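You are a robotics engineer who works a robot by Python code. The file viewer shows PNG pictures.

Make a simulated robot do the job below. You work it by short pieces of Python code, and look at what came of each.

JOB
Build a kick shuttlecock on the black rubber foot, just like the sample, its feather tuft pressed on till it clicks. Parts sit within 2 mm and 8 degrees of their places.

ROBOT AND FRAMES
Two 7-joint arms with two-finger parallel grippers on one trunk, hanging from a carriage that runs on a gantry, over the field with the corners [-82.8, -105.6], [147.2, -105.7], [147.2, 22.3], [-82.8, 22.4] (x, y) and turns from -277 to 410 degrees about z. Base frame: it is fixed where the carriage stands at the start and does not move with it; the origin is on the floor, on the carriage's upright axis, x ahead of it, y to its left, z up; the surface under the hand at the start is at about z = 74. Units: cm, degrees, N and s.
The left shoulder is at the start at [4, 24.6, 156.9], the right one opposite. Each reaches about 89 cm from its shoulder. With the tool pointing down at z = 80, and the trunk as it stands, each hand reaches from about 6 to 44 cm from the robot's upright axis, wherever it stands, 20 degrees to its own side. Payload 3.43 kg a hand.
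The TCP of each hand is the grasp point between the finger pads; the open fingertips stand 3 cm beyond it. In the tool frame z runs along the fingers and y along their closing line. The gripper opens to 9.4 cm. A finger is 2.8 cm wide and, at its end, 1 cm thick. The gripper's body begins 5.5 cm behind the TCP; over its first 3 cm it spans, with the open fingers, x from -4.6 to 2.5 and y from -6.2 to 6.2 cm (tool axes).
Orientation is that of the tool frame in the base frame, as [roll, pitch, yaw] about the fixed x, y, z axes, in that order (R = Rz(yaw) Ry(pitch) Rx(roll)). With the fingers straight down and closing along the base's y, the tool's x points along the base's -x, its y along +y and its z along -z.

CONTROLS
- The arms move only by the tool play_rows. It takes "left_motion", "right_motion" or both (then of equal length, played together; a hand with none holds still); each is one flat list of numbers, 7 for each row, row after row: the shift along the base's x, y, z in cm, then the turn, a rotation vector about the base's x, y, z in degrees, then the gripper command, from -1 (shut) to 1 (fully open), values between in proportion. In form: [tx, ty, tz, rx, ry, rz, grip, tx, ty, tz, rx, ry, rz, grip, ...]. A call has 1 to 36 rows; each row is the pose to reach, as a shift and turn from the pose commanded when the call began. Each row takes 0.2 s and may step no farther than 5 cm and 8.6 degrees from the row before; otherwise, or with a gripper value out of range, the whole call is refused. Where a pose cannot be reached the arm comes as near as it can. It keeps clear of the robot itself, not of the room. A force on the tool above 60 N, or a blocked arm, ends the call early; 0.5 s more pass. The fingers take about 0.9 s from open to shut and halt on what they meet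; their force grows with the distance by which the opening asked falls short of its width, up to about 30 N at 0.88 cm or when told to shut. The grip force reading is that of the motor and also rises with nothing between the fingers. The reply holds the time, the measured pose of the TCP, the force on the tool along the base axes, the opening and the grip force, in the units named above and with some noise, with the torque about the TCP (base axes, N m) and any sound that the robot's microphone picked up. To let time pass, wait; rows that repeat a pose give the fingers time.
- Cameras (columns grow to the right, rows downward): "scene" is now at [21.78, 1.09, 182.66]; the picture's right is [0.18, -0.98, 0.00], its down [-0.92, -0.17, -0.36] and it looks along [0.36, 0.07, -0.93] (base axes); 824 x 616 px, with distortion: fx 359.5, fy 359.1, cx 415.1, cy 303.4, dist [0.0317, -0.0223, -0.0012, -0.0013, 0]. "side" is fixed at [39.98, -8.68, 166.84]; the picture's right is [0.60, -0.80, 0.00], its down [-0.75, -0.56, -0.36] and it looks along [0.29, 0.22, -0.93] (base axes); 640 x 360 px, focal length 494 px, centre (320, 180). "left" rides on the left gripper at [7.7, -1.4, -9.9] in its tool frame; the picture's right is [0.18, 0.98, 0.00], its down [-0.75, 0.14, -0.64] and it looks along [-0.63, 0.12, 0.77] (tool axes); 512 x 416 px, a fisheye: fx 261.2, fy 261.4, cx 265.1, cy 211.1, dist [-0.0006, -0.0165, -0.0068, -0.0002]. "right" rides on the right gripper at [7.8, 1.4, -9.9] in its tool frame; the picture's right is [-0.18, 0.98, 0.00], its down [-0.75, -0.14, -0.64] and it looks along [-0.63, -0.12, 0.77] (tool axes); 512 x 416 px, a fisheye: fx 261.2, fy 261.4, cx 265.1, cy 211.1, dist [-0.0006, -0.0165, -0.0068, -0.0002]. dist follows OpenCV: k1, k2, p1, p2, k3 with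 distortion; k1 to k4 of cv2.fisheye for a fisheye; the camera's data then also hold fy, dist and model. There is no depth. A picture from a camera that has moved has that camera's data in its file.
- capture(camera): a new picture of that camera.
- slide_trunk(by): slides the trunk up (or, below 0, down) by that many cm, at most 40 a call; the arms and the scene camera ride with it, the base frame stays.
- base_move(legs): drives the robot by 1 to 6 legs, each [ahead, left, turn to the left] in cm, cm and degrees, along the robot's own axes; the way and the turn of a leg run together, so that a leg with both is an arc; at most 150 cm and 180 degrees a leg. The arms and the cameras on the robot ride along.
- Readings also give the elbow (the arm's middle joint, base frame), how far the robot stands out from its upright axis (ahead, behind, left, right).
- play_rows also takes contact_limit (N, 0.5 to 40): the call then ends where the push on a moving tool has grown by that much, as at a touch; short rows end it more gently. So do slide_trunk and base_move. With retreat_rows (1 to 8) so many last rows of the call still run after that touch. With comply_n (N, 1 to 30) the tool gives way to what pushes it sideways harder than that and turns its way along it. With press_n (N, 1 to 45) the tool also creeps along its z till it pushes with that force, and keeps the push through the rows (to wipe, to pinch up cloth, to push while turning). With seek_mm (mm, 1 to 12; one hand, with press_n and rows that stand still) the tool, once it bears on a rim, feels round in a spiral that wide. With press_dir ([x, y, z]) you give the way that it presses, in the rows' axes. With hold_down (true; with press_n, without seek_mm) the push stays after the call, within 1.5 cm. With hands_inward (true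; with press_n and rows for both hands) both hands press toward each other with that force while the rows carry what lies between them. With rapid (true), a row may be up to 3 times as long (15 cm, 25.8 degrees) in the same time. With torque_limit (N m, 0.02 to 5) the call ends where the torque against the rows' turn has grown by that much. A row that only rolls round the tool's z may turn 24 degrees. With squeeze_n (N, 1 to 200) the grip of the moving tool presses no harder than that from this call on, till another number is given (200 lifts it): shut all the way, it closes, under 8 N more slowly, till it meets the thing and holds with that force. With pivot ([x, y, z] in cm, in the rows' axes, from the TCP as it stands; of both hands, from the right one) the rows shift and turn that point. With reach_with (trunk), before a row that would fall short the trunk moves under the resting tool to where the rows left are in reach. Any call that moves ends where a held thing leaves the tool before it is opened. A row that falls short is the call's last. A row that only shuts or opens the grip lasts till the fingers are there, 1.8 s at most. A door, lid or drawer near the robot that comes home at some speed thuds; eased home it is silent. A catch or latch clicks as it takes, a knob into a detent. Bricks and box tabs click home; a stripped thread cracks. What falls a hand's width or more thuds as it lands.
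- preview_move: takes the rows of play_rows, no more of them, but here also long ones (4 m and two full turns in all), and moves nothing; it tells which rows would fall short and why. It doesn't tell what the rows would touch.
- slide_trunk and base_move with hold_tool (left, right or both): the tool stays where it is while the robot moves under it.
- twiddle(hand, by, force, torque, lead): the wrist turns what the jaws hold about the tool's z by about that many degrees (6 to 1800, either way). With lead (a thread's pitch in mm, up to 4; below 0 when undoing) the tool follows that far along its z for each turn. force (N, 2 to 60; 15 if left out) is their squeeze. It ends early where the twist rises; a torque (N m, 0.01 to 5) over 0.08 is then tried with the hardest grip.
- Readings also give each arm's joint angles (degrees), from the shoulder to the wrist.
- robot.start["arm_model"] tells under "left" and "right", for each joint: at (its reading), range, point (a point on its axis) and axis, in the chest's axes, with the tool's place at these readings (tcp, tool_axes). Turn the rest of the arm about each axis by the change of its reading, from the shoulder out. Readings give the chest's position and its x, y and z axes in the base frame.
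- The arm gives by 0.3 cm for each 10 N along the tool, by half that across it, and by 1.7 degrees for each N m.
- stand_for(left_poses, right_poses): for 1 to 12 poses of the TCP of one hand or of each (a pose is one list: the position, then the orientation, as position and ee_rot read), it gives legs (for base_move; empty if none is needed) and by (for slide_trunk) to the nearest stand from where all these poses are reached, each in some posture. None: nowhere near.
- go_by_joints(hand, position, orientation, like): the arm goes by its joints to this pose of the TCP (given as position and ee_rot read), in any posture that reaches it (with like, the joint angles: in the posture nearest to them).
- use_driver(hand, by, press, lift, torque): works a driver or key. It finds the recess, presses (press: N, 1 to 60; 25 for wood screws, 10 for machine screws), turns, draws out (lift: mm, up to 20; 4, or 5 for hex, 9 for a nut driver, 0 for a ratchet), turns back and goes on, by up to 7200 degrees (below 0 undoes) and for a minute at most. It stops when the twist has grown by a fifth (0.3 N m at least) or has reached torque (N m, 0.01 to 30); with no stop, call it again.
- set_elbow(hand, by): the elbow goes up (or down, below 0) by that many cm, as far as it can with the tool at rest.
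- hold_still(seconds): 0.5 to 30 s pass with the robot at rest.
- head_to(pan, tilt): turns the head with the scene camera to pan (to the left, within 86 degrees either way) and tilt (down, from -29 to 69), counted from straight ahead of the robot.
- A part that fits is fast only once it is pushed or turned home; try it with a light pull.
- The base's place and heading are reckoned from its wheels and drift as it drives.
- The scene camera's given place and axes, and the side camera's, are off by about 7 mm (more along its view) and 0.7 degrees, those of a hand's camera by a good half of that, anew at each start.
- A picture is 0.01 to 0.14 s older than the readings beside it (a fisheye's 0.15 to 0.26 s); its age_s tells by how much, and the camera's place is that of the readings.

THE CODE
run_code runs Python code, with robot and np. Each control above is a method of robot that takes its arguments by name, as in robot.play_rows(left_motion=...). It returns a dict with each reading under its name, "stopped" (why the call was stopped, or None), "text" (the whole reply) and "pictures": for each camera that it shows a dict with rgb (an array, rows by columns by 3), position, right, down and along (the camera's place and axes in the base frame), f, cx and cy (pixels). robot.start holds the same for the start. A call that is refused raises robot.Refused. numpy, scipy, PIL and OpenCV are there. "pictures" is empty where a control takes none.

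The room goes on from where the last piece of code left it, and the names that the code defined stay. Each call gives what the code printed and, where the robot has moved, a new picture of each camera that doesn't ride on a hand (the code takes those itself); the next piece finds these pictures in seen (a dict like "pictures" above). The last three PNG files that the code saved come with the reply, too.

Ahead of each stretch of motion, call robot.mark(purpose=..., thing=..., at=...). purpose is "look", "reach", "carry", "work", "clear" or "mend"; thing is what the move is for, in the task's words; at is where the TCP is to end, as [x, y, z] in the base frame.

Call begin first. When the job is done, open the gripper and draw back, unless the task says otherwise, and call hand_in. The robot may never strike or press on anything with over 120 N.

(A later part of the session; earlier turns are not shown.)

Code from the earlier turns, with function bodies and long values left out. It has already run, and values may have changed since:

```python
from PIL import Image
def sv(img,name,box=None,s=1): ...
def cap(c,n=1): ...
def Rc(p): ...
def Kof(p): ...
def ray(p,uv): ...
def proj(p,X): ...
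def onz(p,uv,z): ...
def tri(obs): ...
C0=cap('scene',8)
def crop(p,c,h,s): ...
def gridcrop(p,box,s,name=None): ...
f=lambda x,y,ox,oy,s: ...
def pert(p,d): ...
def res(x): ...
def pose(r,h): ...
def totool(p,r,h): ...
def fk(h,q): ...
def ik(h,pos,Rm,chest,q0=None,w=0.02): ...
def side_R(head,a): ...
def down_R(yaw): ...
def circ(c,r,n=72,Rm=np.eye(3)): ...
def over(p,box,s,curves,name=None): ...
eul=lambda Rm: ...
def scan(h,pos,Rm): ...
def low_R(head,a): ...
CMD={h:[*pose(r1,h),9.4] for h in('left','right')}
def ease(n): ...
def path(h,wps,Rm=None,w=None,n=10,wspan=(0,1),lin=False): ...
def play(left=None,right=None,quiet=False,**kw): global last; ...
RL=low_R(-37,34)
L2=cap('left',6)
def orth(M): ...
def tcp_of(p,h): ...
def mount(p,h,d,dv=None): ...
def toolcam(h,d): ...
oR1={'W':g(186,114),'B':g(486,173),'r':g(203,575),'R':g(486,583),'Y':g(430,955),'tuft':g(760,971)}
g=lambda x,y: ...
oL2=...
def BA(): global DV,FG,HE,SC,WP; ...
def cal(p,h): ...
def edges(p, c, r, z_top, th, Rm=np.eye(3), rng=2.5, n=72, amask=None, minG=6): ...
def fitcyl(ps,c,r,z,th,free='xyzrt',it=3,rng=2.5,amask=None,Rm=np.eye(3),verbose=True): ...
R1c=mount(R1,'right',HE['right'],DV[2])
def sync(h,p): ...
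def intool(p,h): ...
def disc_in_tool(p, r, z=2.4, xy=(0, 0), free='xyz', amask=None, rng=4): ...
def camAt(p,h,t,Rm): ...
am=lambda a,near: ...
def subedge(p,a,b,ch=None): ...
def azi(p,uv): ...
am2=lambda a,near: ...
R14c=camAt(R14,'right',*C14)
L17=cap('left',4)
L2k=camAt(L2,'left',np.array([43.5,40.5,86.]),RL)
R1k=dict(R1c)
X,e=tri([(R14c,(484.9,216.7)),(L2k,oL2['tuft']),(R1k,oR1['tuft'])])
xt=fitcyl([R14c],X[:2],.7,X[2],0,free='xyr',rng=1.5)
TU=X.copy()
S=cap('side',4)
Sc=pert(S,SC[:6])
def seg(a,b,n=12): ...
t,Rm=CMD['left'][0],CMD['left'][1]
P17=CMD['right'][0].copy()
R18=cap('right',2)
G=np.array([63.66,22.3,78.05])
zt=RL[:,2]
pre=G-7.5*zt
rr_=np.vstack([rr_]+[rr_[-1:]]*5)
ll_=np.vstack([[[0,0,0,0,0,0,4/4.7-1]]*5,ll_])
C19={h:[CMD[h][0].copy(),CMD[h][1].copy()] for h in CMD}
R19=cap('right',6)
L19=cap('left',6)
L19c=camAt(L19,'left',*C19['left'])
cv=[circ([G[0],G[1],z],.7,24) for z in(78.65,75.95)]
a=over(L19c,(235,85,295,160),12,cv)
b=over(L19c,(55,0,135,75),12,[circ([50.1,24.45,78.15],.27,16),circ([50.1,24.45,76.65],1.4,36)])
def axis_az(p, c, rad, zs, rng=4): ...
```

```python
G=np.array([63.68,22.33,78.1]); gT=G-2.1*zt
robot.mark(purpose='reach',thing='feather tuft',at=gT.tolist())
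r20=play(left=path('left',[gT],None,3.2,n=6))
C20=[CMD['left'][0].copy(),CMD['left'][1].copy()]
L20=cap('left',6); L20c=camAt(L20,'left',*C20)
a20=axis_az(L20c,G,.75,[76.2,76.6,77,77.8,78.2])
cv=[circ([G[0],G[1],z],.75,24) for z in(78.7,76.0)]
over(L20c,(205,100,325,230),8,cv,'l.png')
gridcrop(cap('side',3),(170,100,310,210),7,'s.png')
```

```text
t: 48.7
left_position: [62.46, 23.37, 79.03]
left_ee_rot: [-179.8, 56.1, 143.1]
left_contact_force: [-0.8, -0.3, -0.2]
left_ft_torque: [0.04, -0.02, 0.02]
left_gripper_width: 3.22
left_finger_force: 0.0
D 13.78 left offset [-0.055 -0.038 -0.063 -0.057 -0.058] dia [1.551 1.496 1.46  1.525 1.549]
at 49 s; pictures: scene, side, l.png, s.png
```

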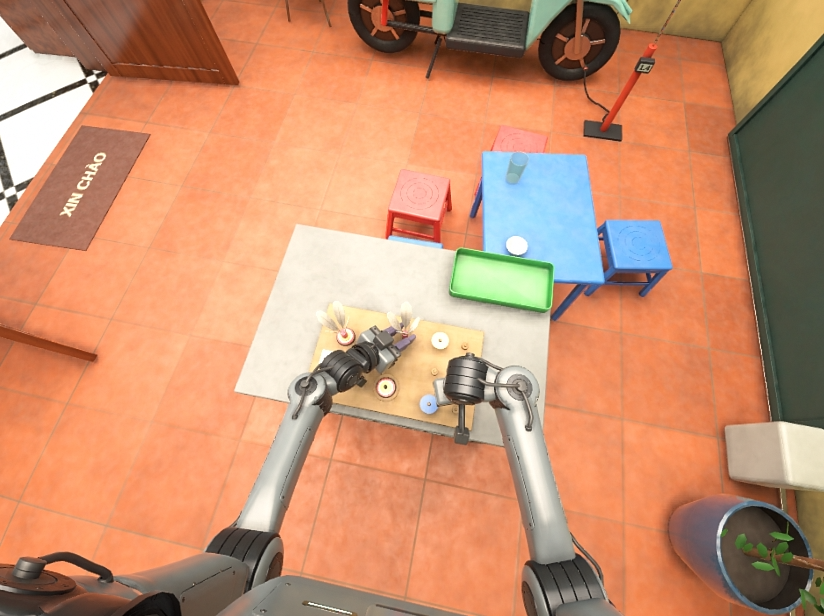

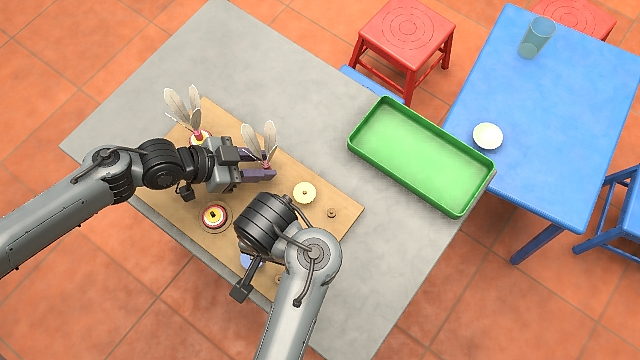

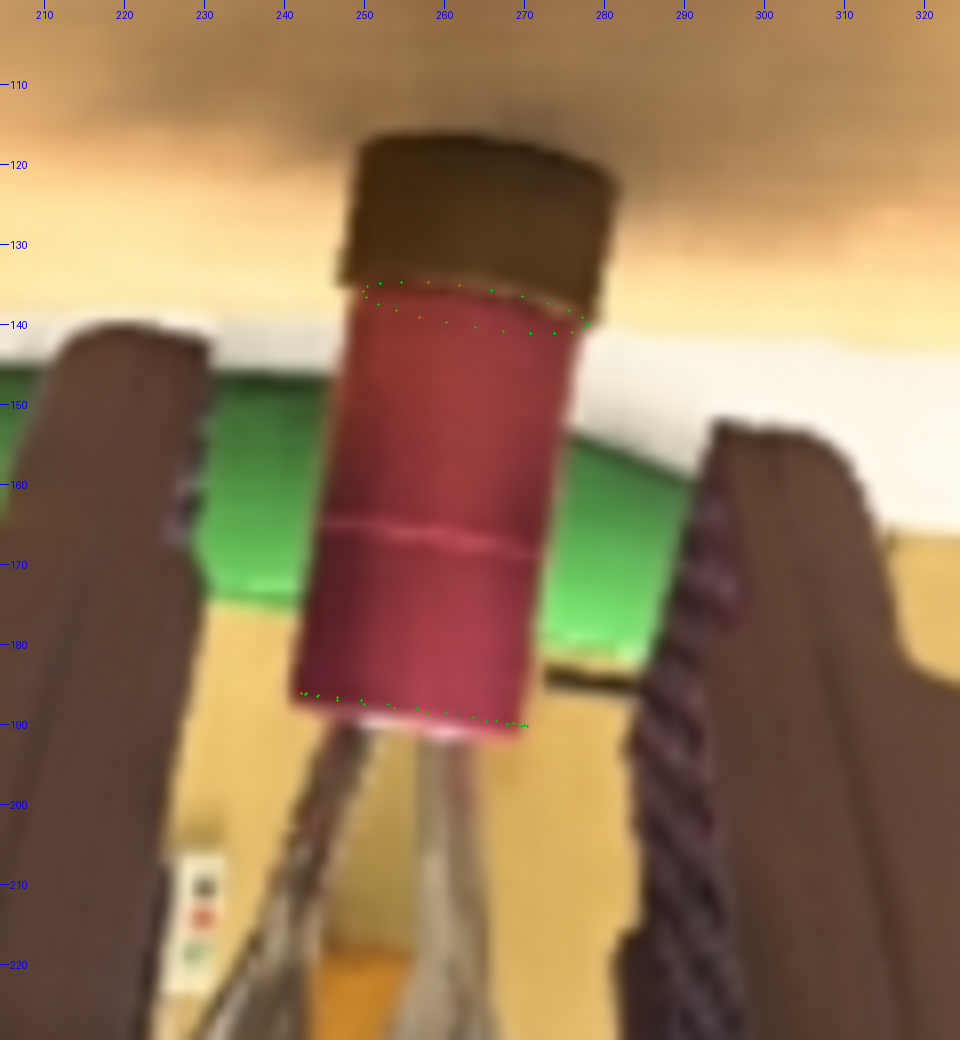

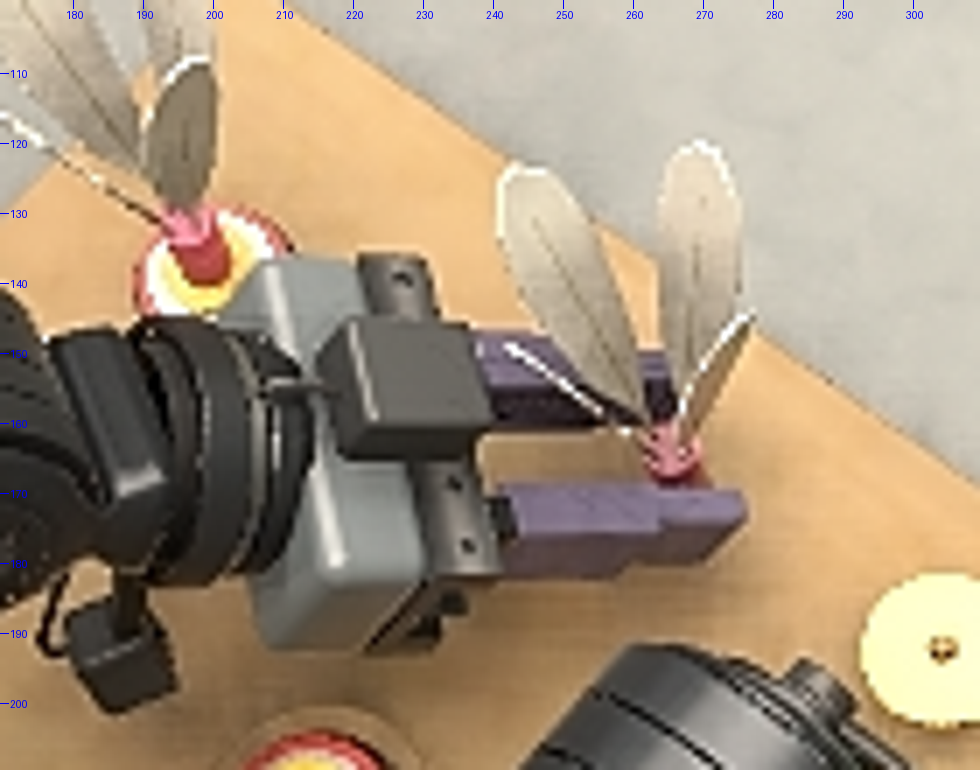

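```python
hf=np.array([np.cos(np.radians(-37)),np.sin(np.radians(-37)),0]); hl=np.array([-hf[1],hf[0],0])
dd=-0.05*hl
robot.mark(purpose='reach',thing='feather tuft',at=(gT+dd).tolist())
r21=play(left=np.array([[*dd,0,0,0,-1.]]*3),squeeze_n=200)
L21=cap('left',4); C21=[CMD['left'][0].copy(),CMD['left'][1].copy()]; L21c=camAt(L21,'left',*C21)
G=G+dd; a21=axis_az(L21c,G,.75,[76.1,76.2,76.3])
over(L21c,(205,100,325,230),6,[circ([G[0],G[1],z],.75,24) for z in(78.75,76.03)],'l0.png')
if 1.0<r21['left_gripper_width']<1.6:
    p0=CMD['left'][0].copy(); PL=np.array([50.04,24.45]); sh=np.r_[PL-G[:2],0]; hov=p0+sh+[0,0,2.95]
    robot.mark(purpose='carry',thing='feather tuft',at=(p0+sh+[0,0,.7]).tolist())
    rows=path('left',[p0+[0,0,1.2],p0+[0,0,2.4],p0+sh*.2+[0,0,3.8],p0+sh*.85+[0,0,3.8],hov],None,0,n=13)
    r22=play(left=rows); C22=[CMD['left'][0].copy(),CMD['left'][1].copy()]
    L22=cap('left',8); R22=cap('right',8); L22c=camAt(L22,'left',*C22)
    gridcrop(L22,(195,50,345,210),6,'l.png'); gridcrop(R22,(395,115,512,235),8,'r.png')
```

```text
t: 50.2
left_position: [62.42, 23.38, 79.12]
left_ee_rot: [-179.8, 56.1, 143.1]
left_contact_force: [0.2, 0.8, 0.4]
left_mean force: [0.16, 0.0, 0.15]
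left_ft_torque: [0.02, 0.0, 0.01]
left_gripper_width: 1.5
left_finger_force: 30.3
D 13.78 left offset [0.044 0.027 0.03 ] dia [1.561 1.574 1.568]
t: 53.3
left_position: [48.84, 25.48, 82.13]
left_ee_rot: [-179.8, 56.1, 143.1]
left_contact_force: [0.8, -0.2, 0.1]
left_ft_torque: [0.01, -0.01, -0.02]
left_gripper_width: 1.5
left_finger_force: 30.0
at 53 s; pictures: scene, side, l0.png, l.png, r.png
```

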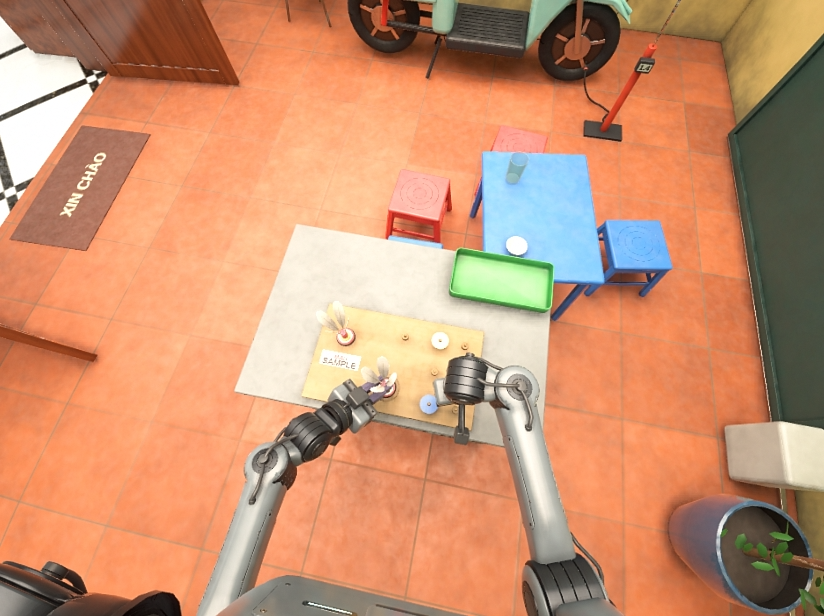

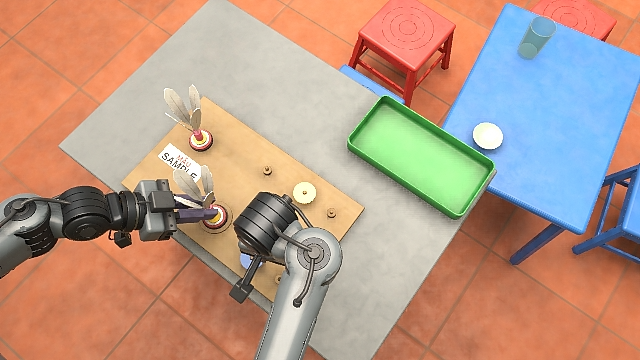

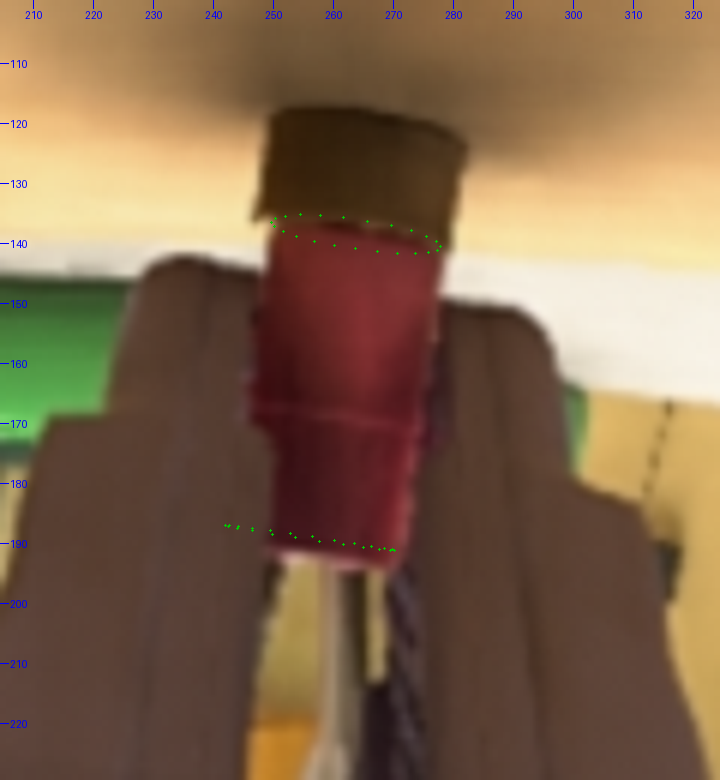

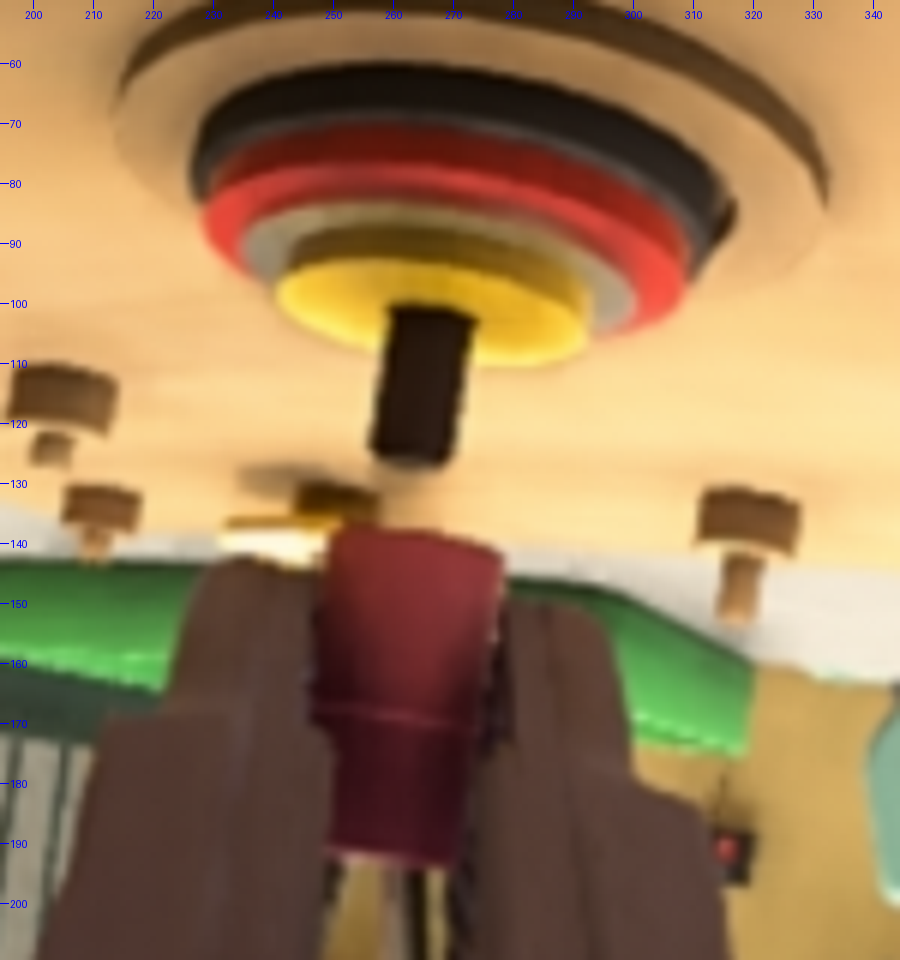

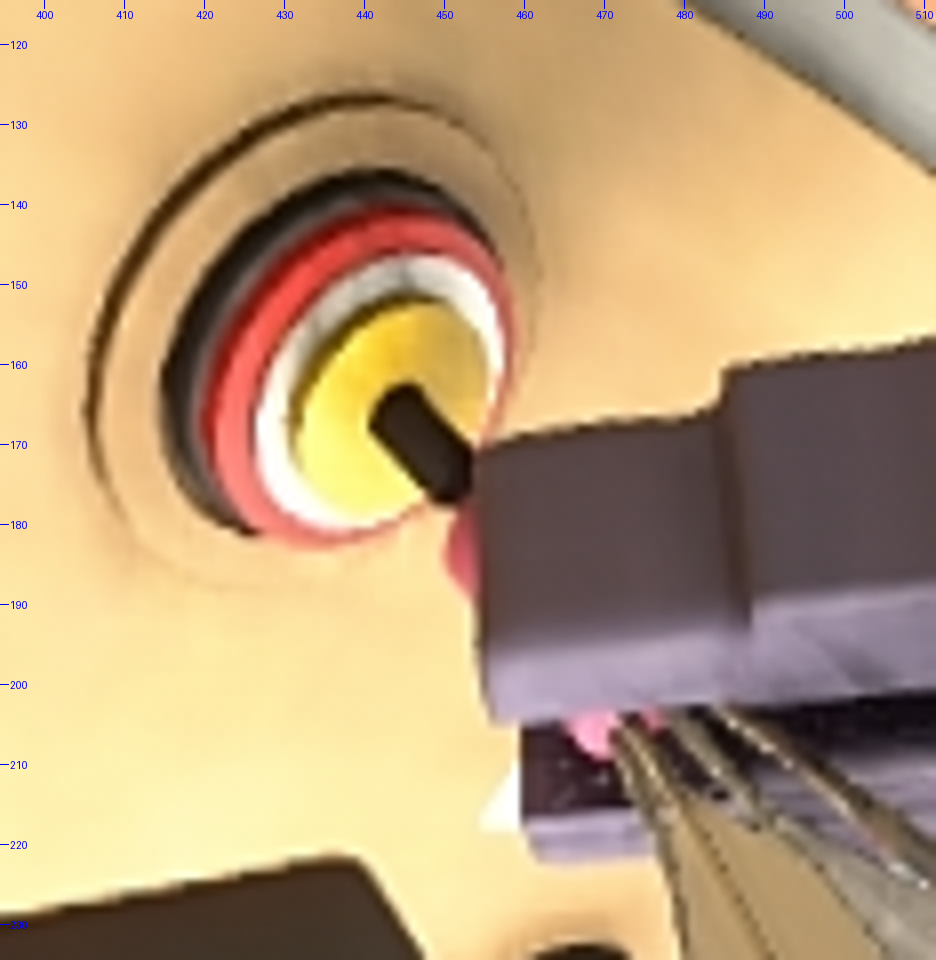

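```python
S22=cap('side',8); Cs22=cap('scene',8)
a=gridcrop(S22,(160,150,240,240),10); b=gridcrop(Cs22,(355,345,408,405),15)
Image.fromarray(np.hstack([np.array(a),np.array(b)])).save('s.png')
sv(R22['rgb'],'r.png',(360,100,512,380),4)
q=dict(L22); q['rgb']=(255*(L22['rgb']/255.)**.6).astype(np.uint8); q2=dict(L20); q2['rgb']=(255*(L20['rgb']/255.)**.6).astype(np.uint8)
Image.fromarray(np.hstack([np.array(gridcrop(q2,(225,115,300,265),7)),np.array(gridcrop(q,(225,115,300,265),7))])).save('l.png')
ap22=axis_az(L22c,PL,.35,[77.1,77.4,77.7,77.9])
as22=axis_az(L22c,PL,.75,[79.2,79.3,79.4],rng=3)
```

```text
D 13.78 left offset [-0.141 -0.15  -0.143 -0.149] dia [0.737 0.726 0.738 0.726]
D 13.78 left offset [ 0.015  0.046 -0.001] dia [1.558 1.614 1.708]
at 53 s; pictures: s.png, r.png, l.png
```

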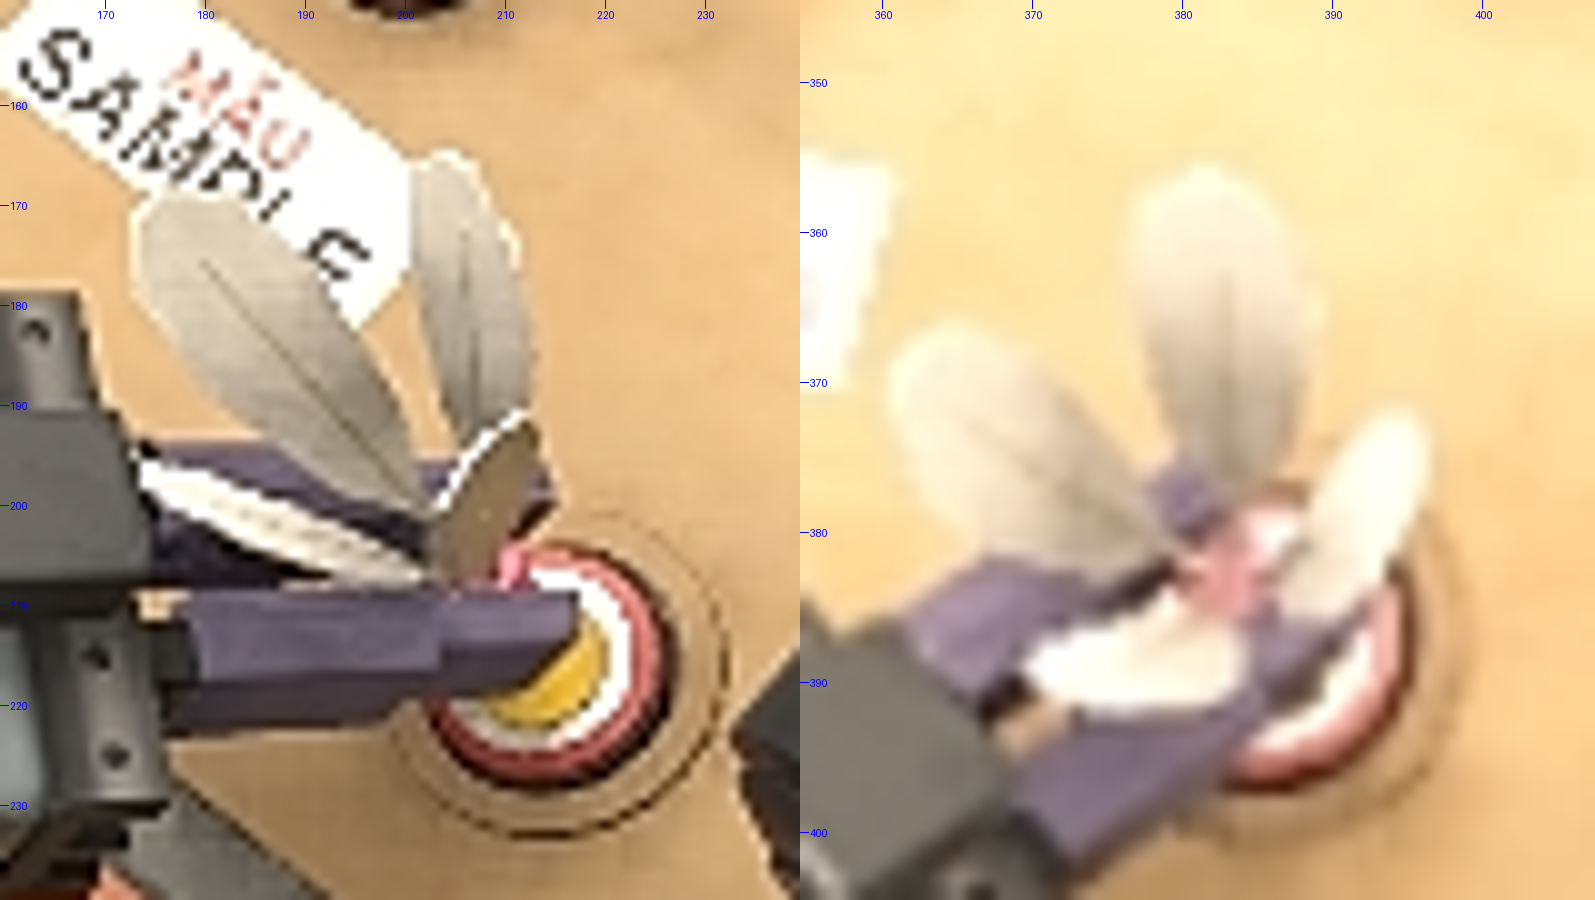

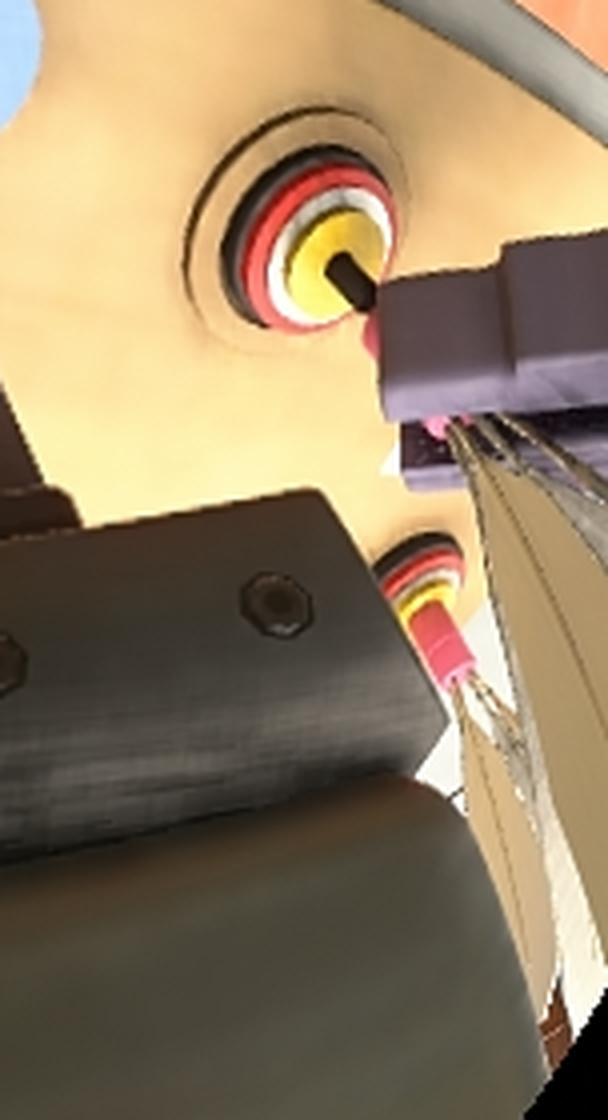

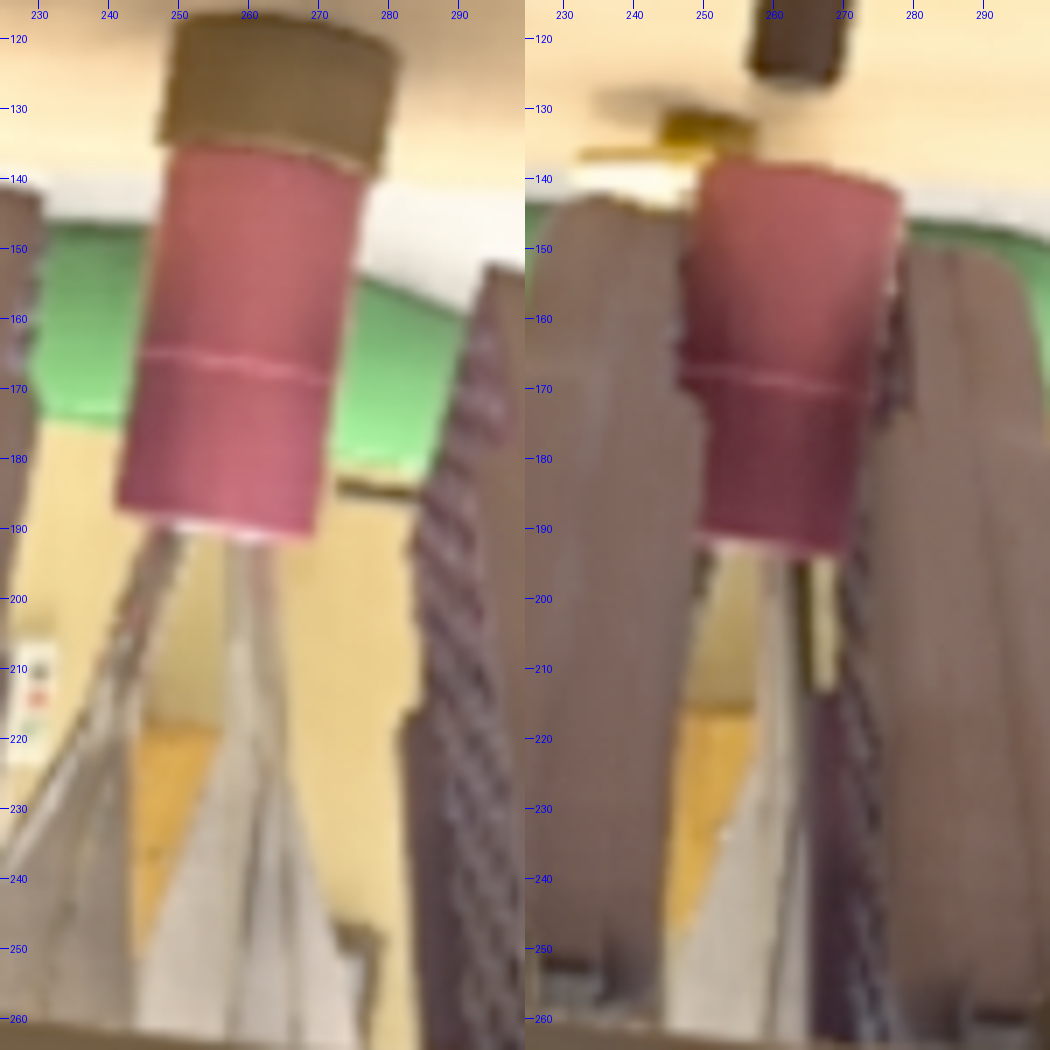

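```python
Cc=pert(C0,SC[6:12]); Cc['position']=Cc['position']+[.03,.08,.19]
shift=C22[0]-C21[0]; print(shift)
tips=[]
for a,b in [(f(640,200,110,70,4),f(525,58,300,255,7)),(f(532,221,110,70,4),f(432,114,300,255,7)),(f(530,318,110,70,4),f(470,214,300,255,7)),(f(669,299,110,70,4),f(587,157,300,255,7))]:
    X,e=tri([(Sc,a),(Cc,b)]); tips.append(X)
tips=np.array(tips); print(tips)
now=np.array([(204.5,164.3),(175,169.5),(173,196),(212.5,190.5)])
for X,u in zip(tips,now):
    d=onz(Sc,[u],X[2]+shift[2])[0]-(X+shift); print(proj(Sc,X+shift),u,'fwd %.2f left %.2f'%(d@hf,d@hl))
R22c=camAt(R22,'right',*C19['right'])
R19c=camAt(R19,'right',*C19['right'])
xp=fitcyl([R22c],[50.2,24.5],1.4,76.65,0,free='xy',rng=3,amask=lambda a,n: a>170 or a<40)
xr=fitcyl([R22c],[50.2,24.5],2.2,76.2,0,free='xy',rng=3,amask=lambda a,n: 170<a<350)
cv=[circ([*xp[:2],76.65],1.4),circ([*xp[:2],76.65],.36,16),circ([*xp[:2],78.05],.36,16),circ([*xp[:2],78.85],.76,36),circ([*xp[:2],81.6],.76,36)]
over(R22c,(425,145,495,220),14,cv,'r.png')
xl=fitcyl([L22c],PL,1.4,76.75,0,free='xyz',rng=3); xl2=fitcyl([L22c],xl[:2],2.2,xl[2]-.45,0,free='xyz',rng=2,amask=lambda a,n:n)
over(L22c,(220,55,320,150),9,[circ(xl[:3],1.4),circ(xl2[:3],2.2),circ([*xl[:2],78.25],.27,16)],'l.png')
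```

```text
[-13.61   2.16   2.95]
[[66.902 22.256 92.05 ]
 [63.263 25.056 92.802]
 [60.301 23.108 90.561]
 [65.204 19.775 87.679]]
[[202.861 165.598]] [204.5 164.3] fwd 0.30 left 0.15
[[172.694 171.127]] [175.  169.5] fwd 0.40 left 0.17
[[172.96  197.304]] [173. 196.] fwd 0.05 left 0.21
[[213.281 191.77 ]] [212.5 190.5] fwd -0.07 left 0.25
[50.288 24.318 76.65   1.4    0.   ] n [36] med 0.51
[50.11  24.351 76.2    2.2    0.   ] n [34] med 0.01
[51.    23.622 76.452  1.4    0.   ] n [59] med 0.31
[56.183 20.35  73.436  2.2    0.   ] n [23] med 0.18
at 53 s; pictures: r.png, l.png
```

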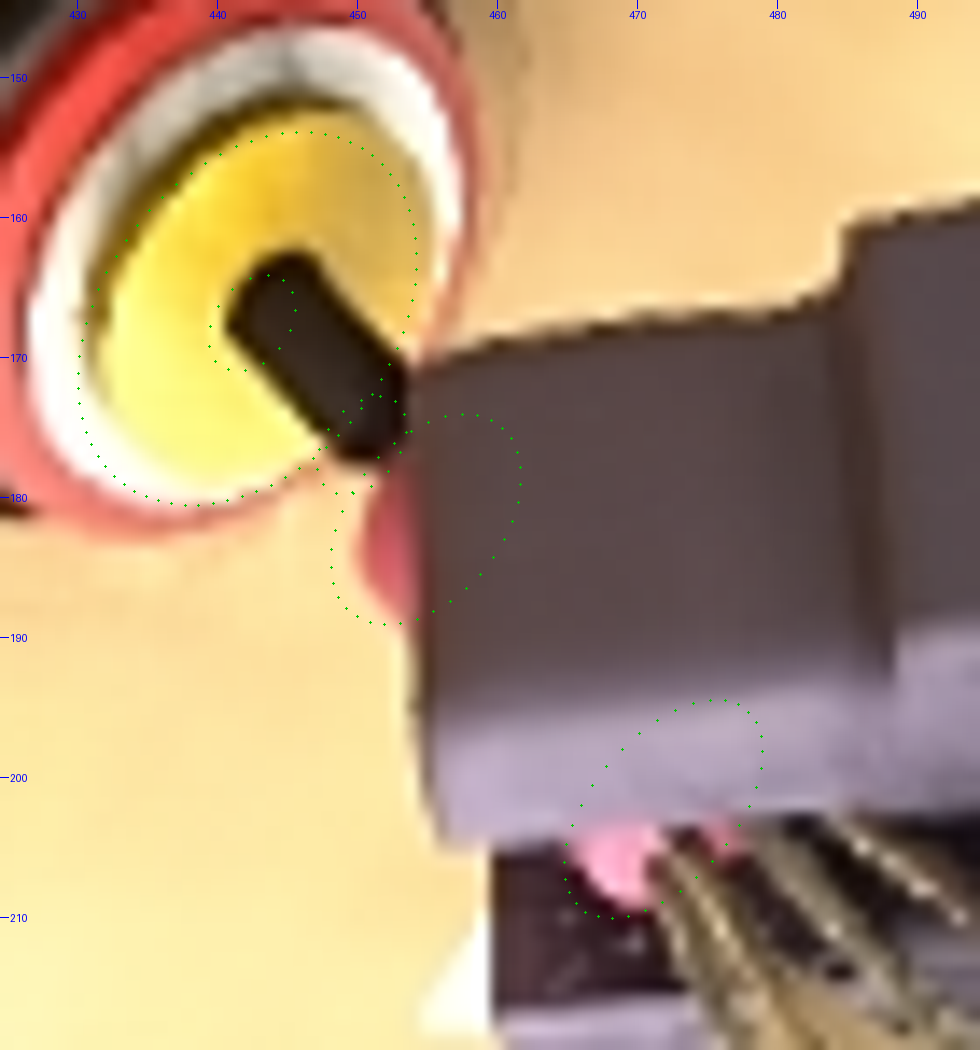

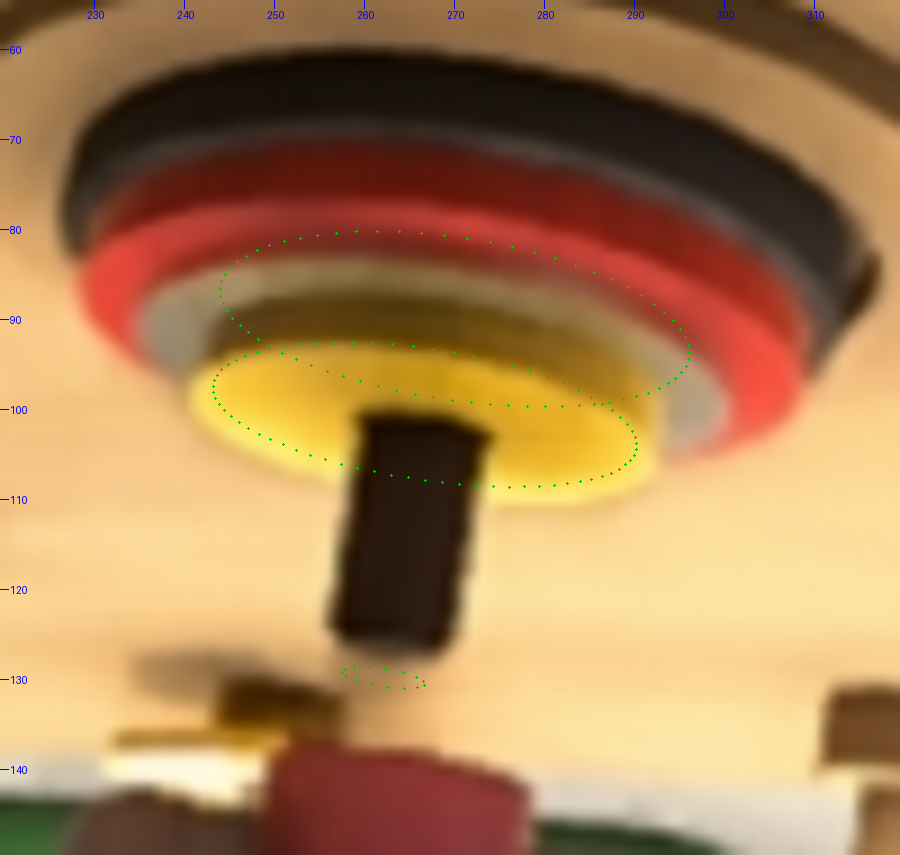

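```python
print('sleeve in R14'); axis_az(R14c,[63.72,22.2],.75,[76.3,76.7,77.0,77.6,78.0],rng=3)
print('pin in R22'); pc=np.array([50.15,24.45]); apr=axis_az(R22c,pc,.36,[76.95,77.15,77.35,77.5],rng=2)
print('pin in R19'); axis_az(R19c,pc,.36,[76.95,77.15,77.35,77.5],rng=2)
Dr=np.linalg.norm(pc-R22c['position'][:2]); print('az',apr,Dr)
# outline of the sleeve's visible bits: offset to the right of the pin's axis
for c0,angs,rad in [((454,183.5),range(100,200,12),(1.5,7)),((469,205.5),range(80,200,15),(1,6))]:
    o=[]
    for a in angs:
        n=np.array([np.cos(np.radians(a)),np.sin(np.radians(a))]); e=subedge(R22,np.array(c0)+n*rad[0],np.array(c0)+n*rad[1]); o.append((e.round(1).tolist(),round(-np.radians(azi(R22c,e)-apr)*Dr,3)))
    print(o)
# left camera: widths of the discs give the depth
for nm,a,b,rad in [('yellow',((237,97.5),(244,98.5)),((289,104.5),(296,105.5)),1.4),('red',((224,84.5),(231,85.5)),((305,96.5),(313,97.5)),2.2)]:
    e1=subedge(L22,*a); e2=subedge(L22,*b); a1,a2_=azi(L22c,e1),azi(L22c,e2); print(nm,e1,e2,'D',rad/np.sin(np.radians(a2_-a1)/2),'left',np.radians((a1+a2_)/2-ap22)*13.8)
print('sleeve-pin, left',np.radians(as22-ap22)*13.78)
for nm,a,b in[('pin top',(263,123),(262.3,131)),('sleeve bottom',(264.5,134),(263.8,142)),('pin foot',(266.5,97),(265.8,104))]:
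    e=subedge(L22,a,b); d=ray(L22c,e)[0]; print(nm,e,[round(L22c['position'][2]+d[2]/np.hypot(*d[:2])*D,2) for D in(13.03,13.4,13.8,14.05)])
```

```text
sleeve in R14
D 17.87 left offset [0.037 0.045 0.055 0.047 0.05 ] dia [1.541 1.538 1.55  1.534 1.536]
pin in R22
D 18.50 left offset [0.019 0.017 0.024 0.023] dia [0.76  0.756 0.765 0.759]
pin in R19
D 18.50 left offset [0.049 0.044 0.051 0.05 ] dia [0.766 0.76  0.775 0.765]
az 69.5981651137509 18.49608947278058
[([453.0, 189.0], np.float64(0.755)), ([452.2, 187.9], np.float64(0.753)), ([451.5, 187.2], np.float64(0.759)), ([450.9, 186.5], np.float64(0.762)), ([450.5, 185.7], np.float64(0.745)), ([450.3, 184.9], np.float64(0.713)), ([450.1, 184.1], np.float64(0.68)), ([450.2, 183.2], np.float64(0.62)), ([450.4, 182.5], np.float64(0.563))]
[([469.6, 209.2], np.float64(0.696)), ([468.7, 208.8], np.float64(0.741)), ([467.9, 208.5], np.float64(0.778)), ([467.3, 208.0], np.float64(0.795)), ([466.7, 207.4], np.float64(0.805)), ([466.4, 206.7], np.float64(0.79)), ([465.8, 206.1], np.float64(0.797)), ([465.6, 205.2], np.float64(0.769))]
yellow [240.834  98.048] [292.412 104.987] D 13.756316184513867 left -0.013084287629347224
red [228.291  85.113] [310.266  97.158] D 13.49280383940056 left 0.03889461300686236
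sleeve-pin, left 0.1612215049615311
pin top [262.578 127.824] [np.float64(78.57), np.float64(78.49), np.float64(78.4), np.float64(78.34)]
sleeve bottom [264.18  137.658] [np.float64(79.06), np.float64(78.99), np.float64(78.92), np.float64(78.88)]
pin foot [266.162 100.377] [np.float64(77.08), np.float64(76.96), np.float64(76.82), np.float64(76.74)]
at 53 s; pictures: none, as the robot has not moved
```

```python
dxy=np.array([-0.05,-0.164]); P22=CMD['left'][0].copy()
robot.mark(purpose='carry',thing='feather tuft',at=(P22+np.r_[dxy,-2.15]).tolist())
rows=np.array([np.r_[dxy,dz,0,0,0,-1] for dz in(-.2,-.45,-.7,-.95,-1.25,-1.55,-1.85,-2.15)])
r23=play(left=rows,contact_limit=5)
L23=cap('left',6); R23=cap('right',4)
gridcrop(L23,(195,70,345,210),6,'l.png'); gridcrop(R23,(395,115,512,235),7,'r.png')
```

```text
t: 55.2
left_position: [48.69, 25.36, 80.05]
left_ee_rot: [-179.8, 56.1, 143.2]
left_contact_force: [0.2, -0.6, 1.7]
left_ft_torque: [-0.03, -0.01, 0.03]
left_gripper_width: 1.5
left_finger_force: 30.3
at 55 s; pictures: scene, side, l.png, r.png
```

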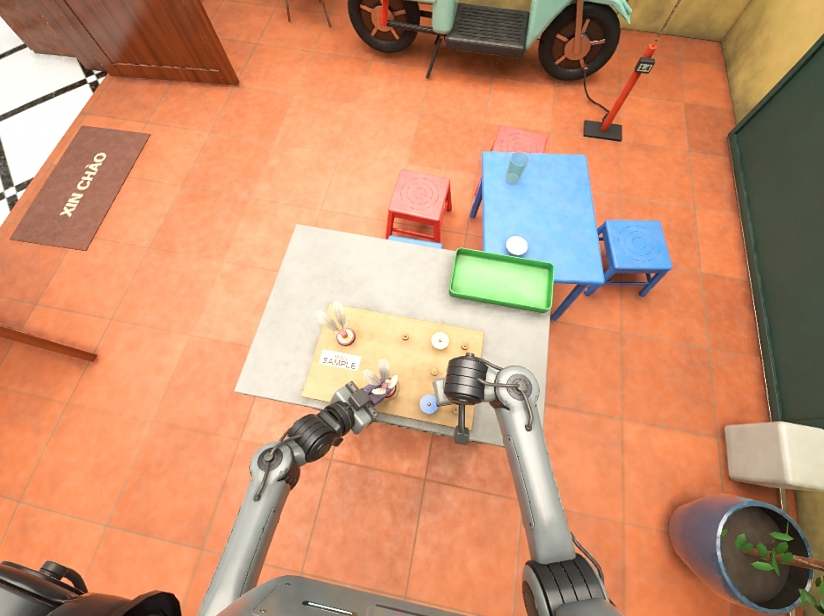

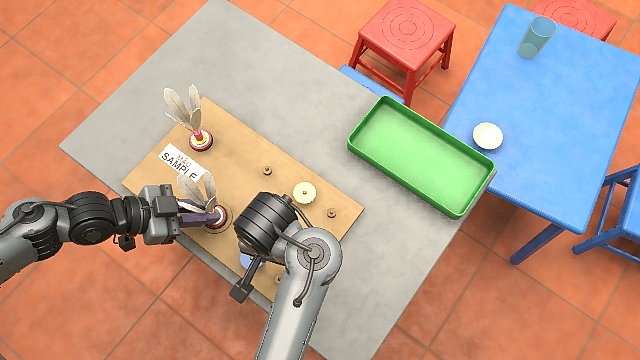

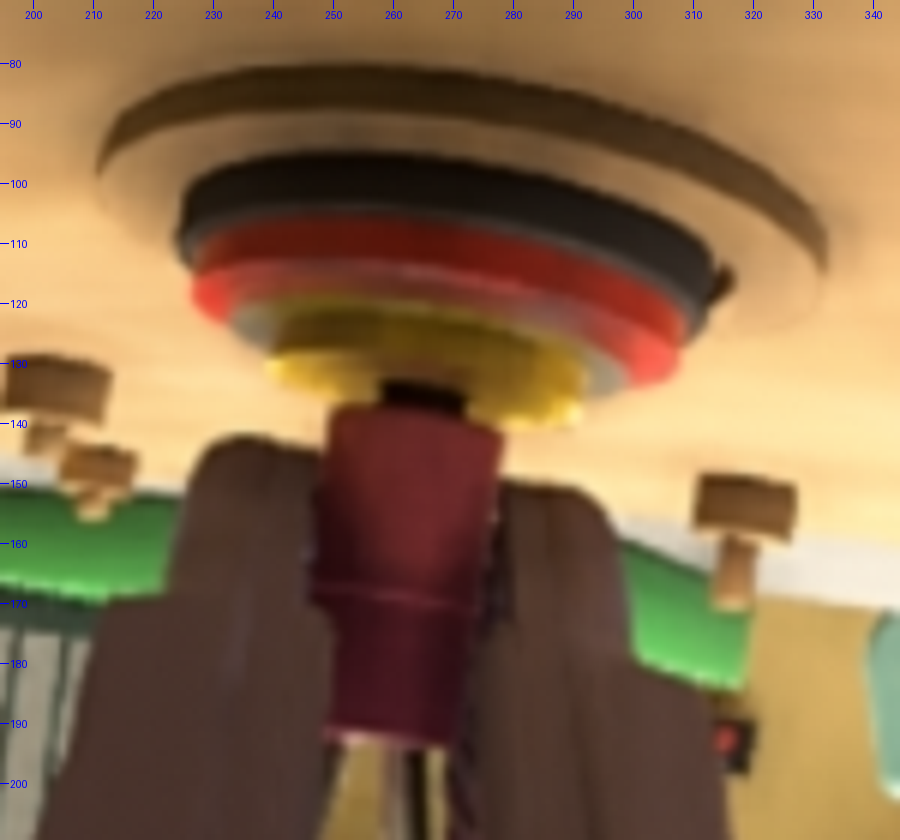

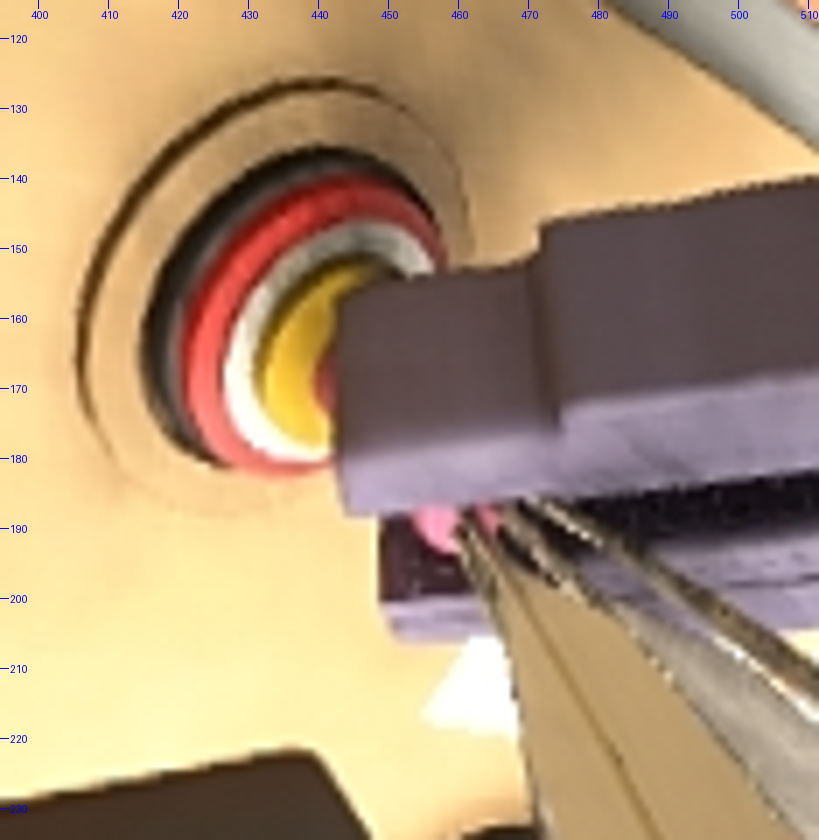

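```python
P23=CMD['left'][0].copy()
robot.mark(purpose='work',thing='feather tuft',at=(P23+[0,0,-.3]).tolist())
r24=play(left=np.array([[0,0,0,0,0,0,-1.]]*6),press_n=18,press_dir=[0,0,-1])
L24=cap('left',6); R24=cap('right',4)
gridcrop(L24,(195,70,345,210),6,'l.png'); gridcrop(R24,(395,115,512,235),7,'r.png')
```

```text
t: 56.5
left_position: [48.81, 25.33, 79.9]
left_ee_rot: [-179.7, 56.6, 142.9]
left_contact_force: [-3.6, 0.3, 16.4]
left_mean force: [-3.1, 0.23, 14.79]
left_ft_torque: [-0.14, -0.04, -0.06]
left_gripper_width: 1.5
left_finger_force: 30.1
heard: snap
at 57 s; pictures: scene, side, l.png, r.png
```

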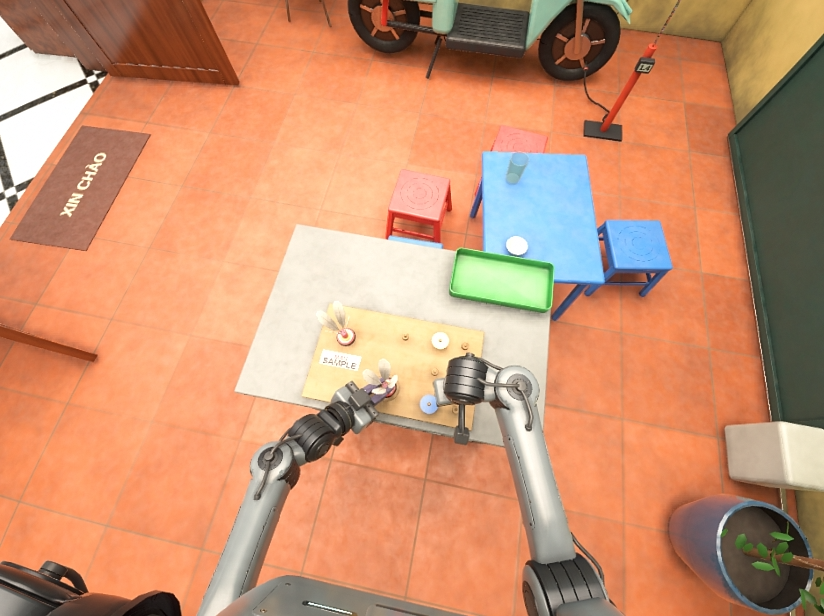

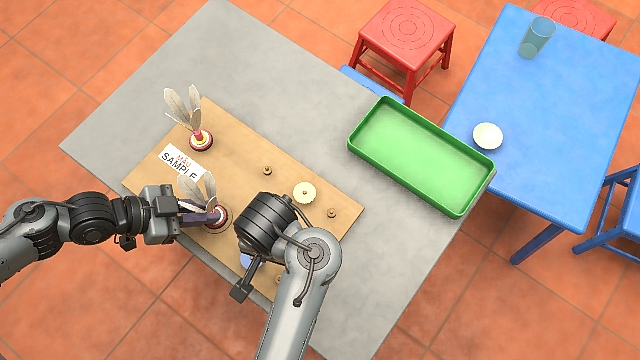

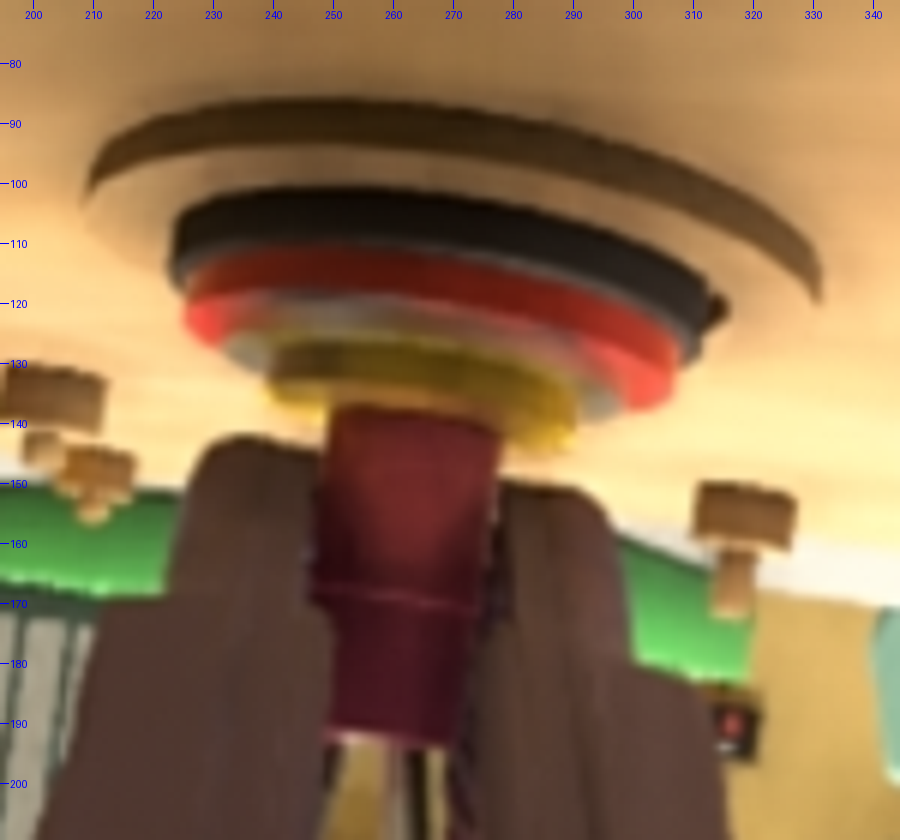

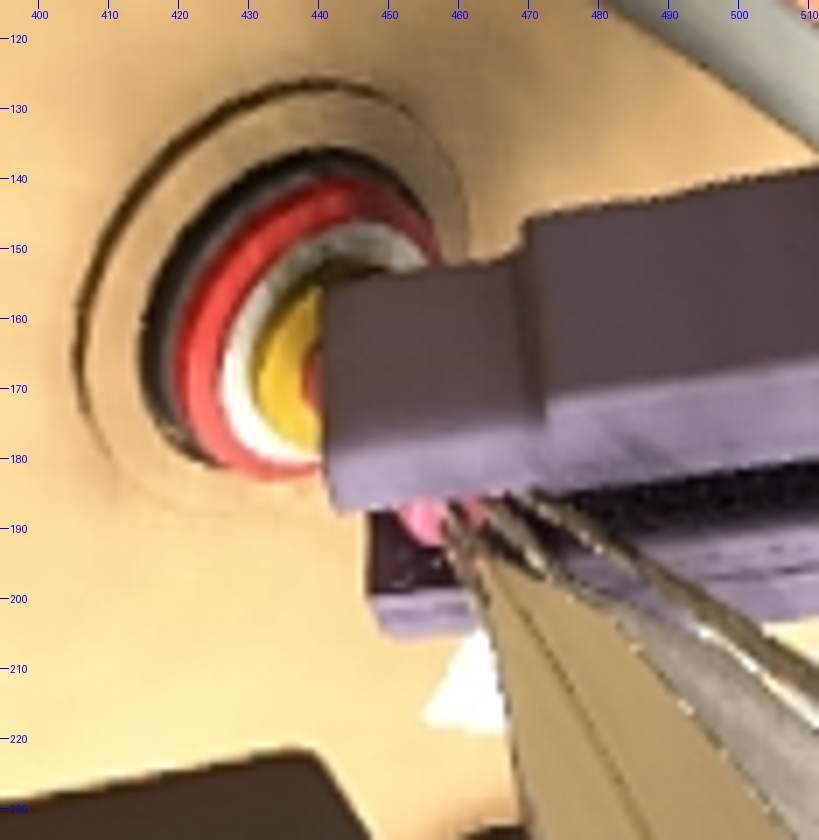

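```python
robot.mark(purpose='work',thing='feather tuft',at=(P23+[0,0,0.05]).tolist())
r25=play(left=np.array([[0,0,dz,0,0,0,-1.] for dz in(.15,.3,.42,.55)]),contact_limit=5)
L25=cap('left',6); R25=cap('right',4)
gridcrop(L25,(195,70,345,210),6,'l.png'); gridcrop(R25,(395,115,512,235),7,'r.png')
```

```text
t: 57.6
left_position: [48.87, 25.25, 80.02]
left_ee_rot: [-179.6, 56.2, 143.1]
left_contact_force: [-0.4, -0.9, 0.9]
left_ft_torque: [-0.08, -0.05, -0.04]
left_gripper_width: 1.5
left_finger_force: 30.0
at 58 s; pictures: scene, side, l.png, r.png
```

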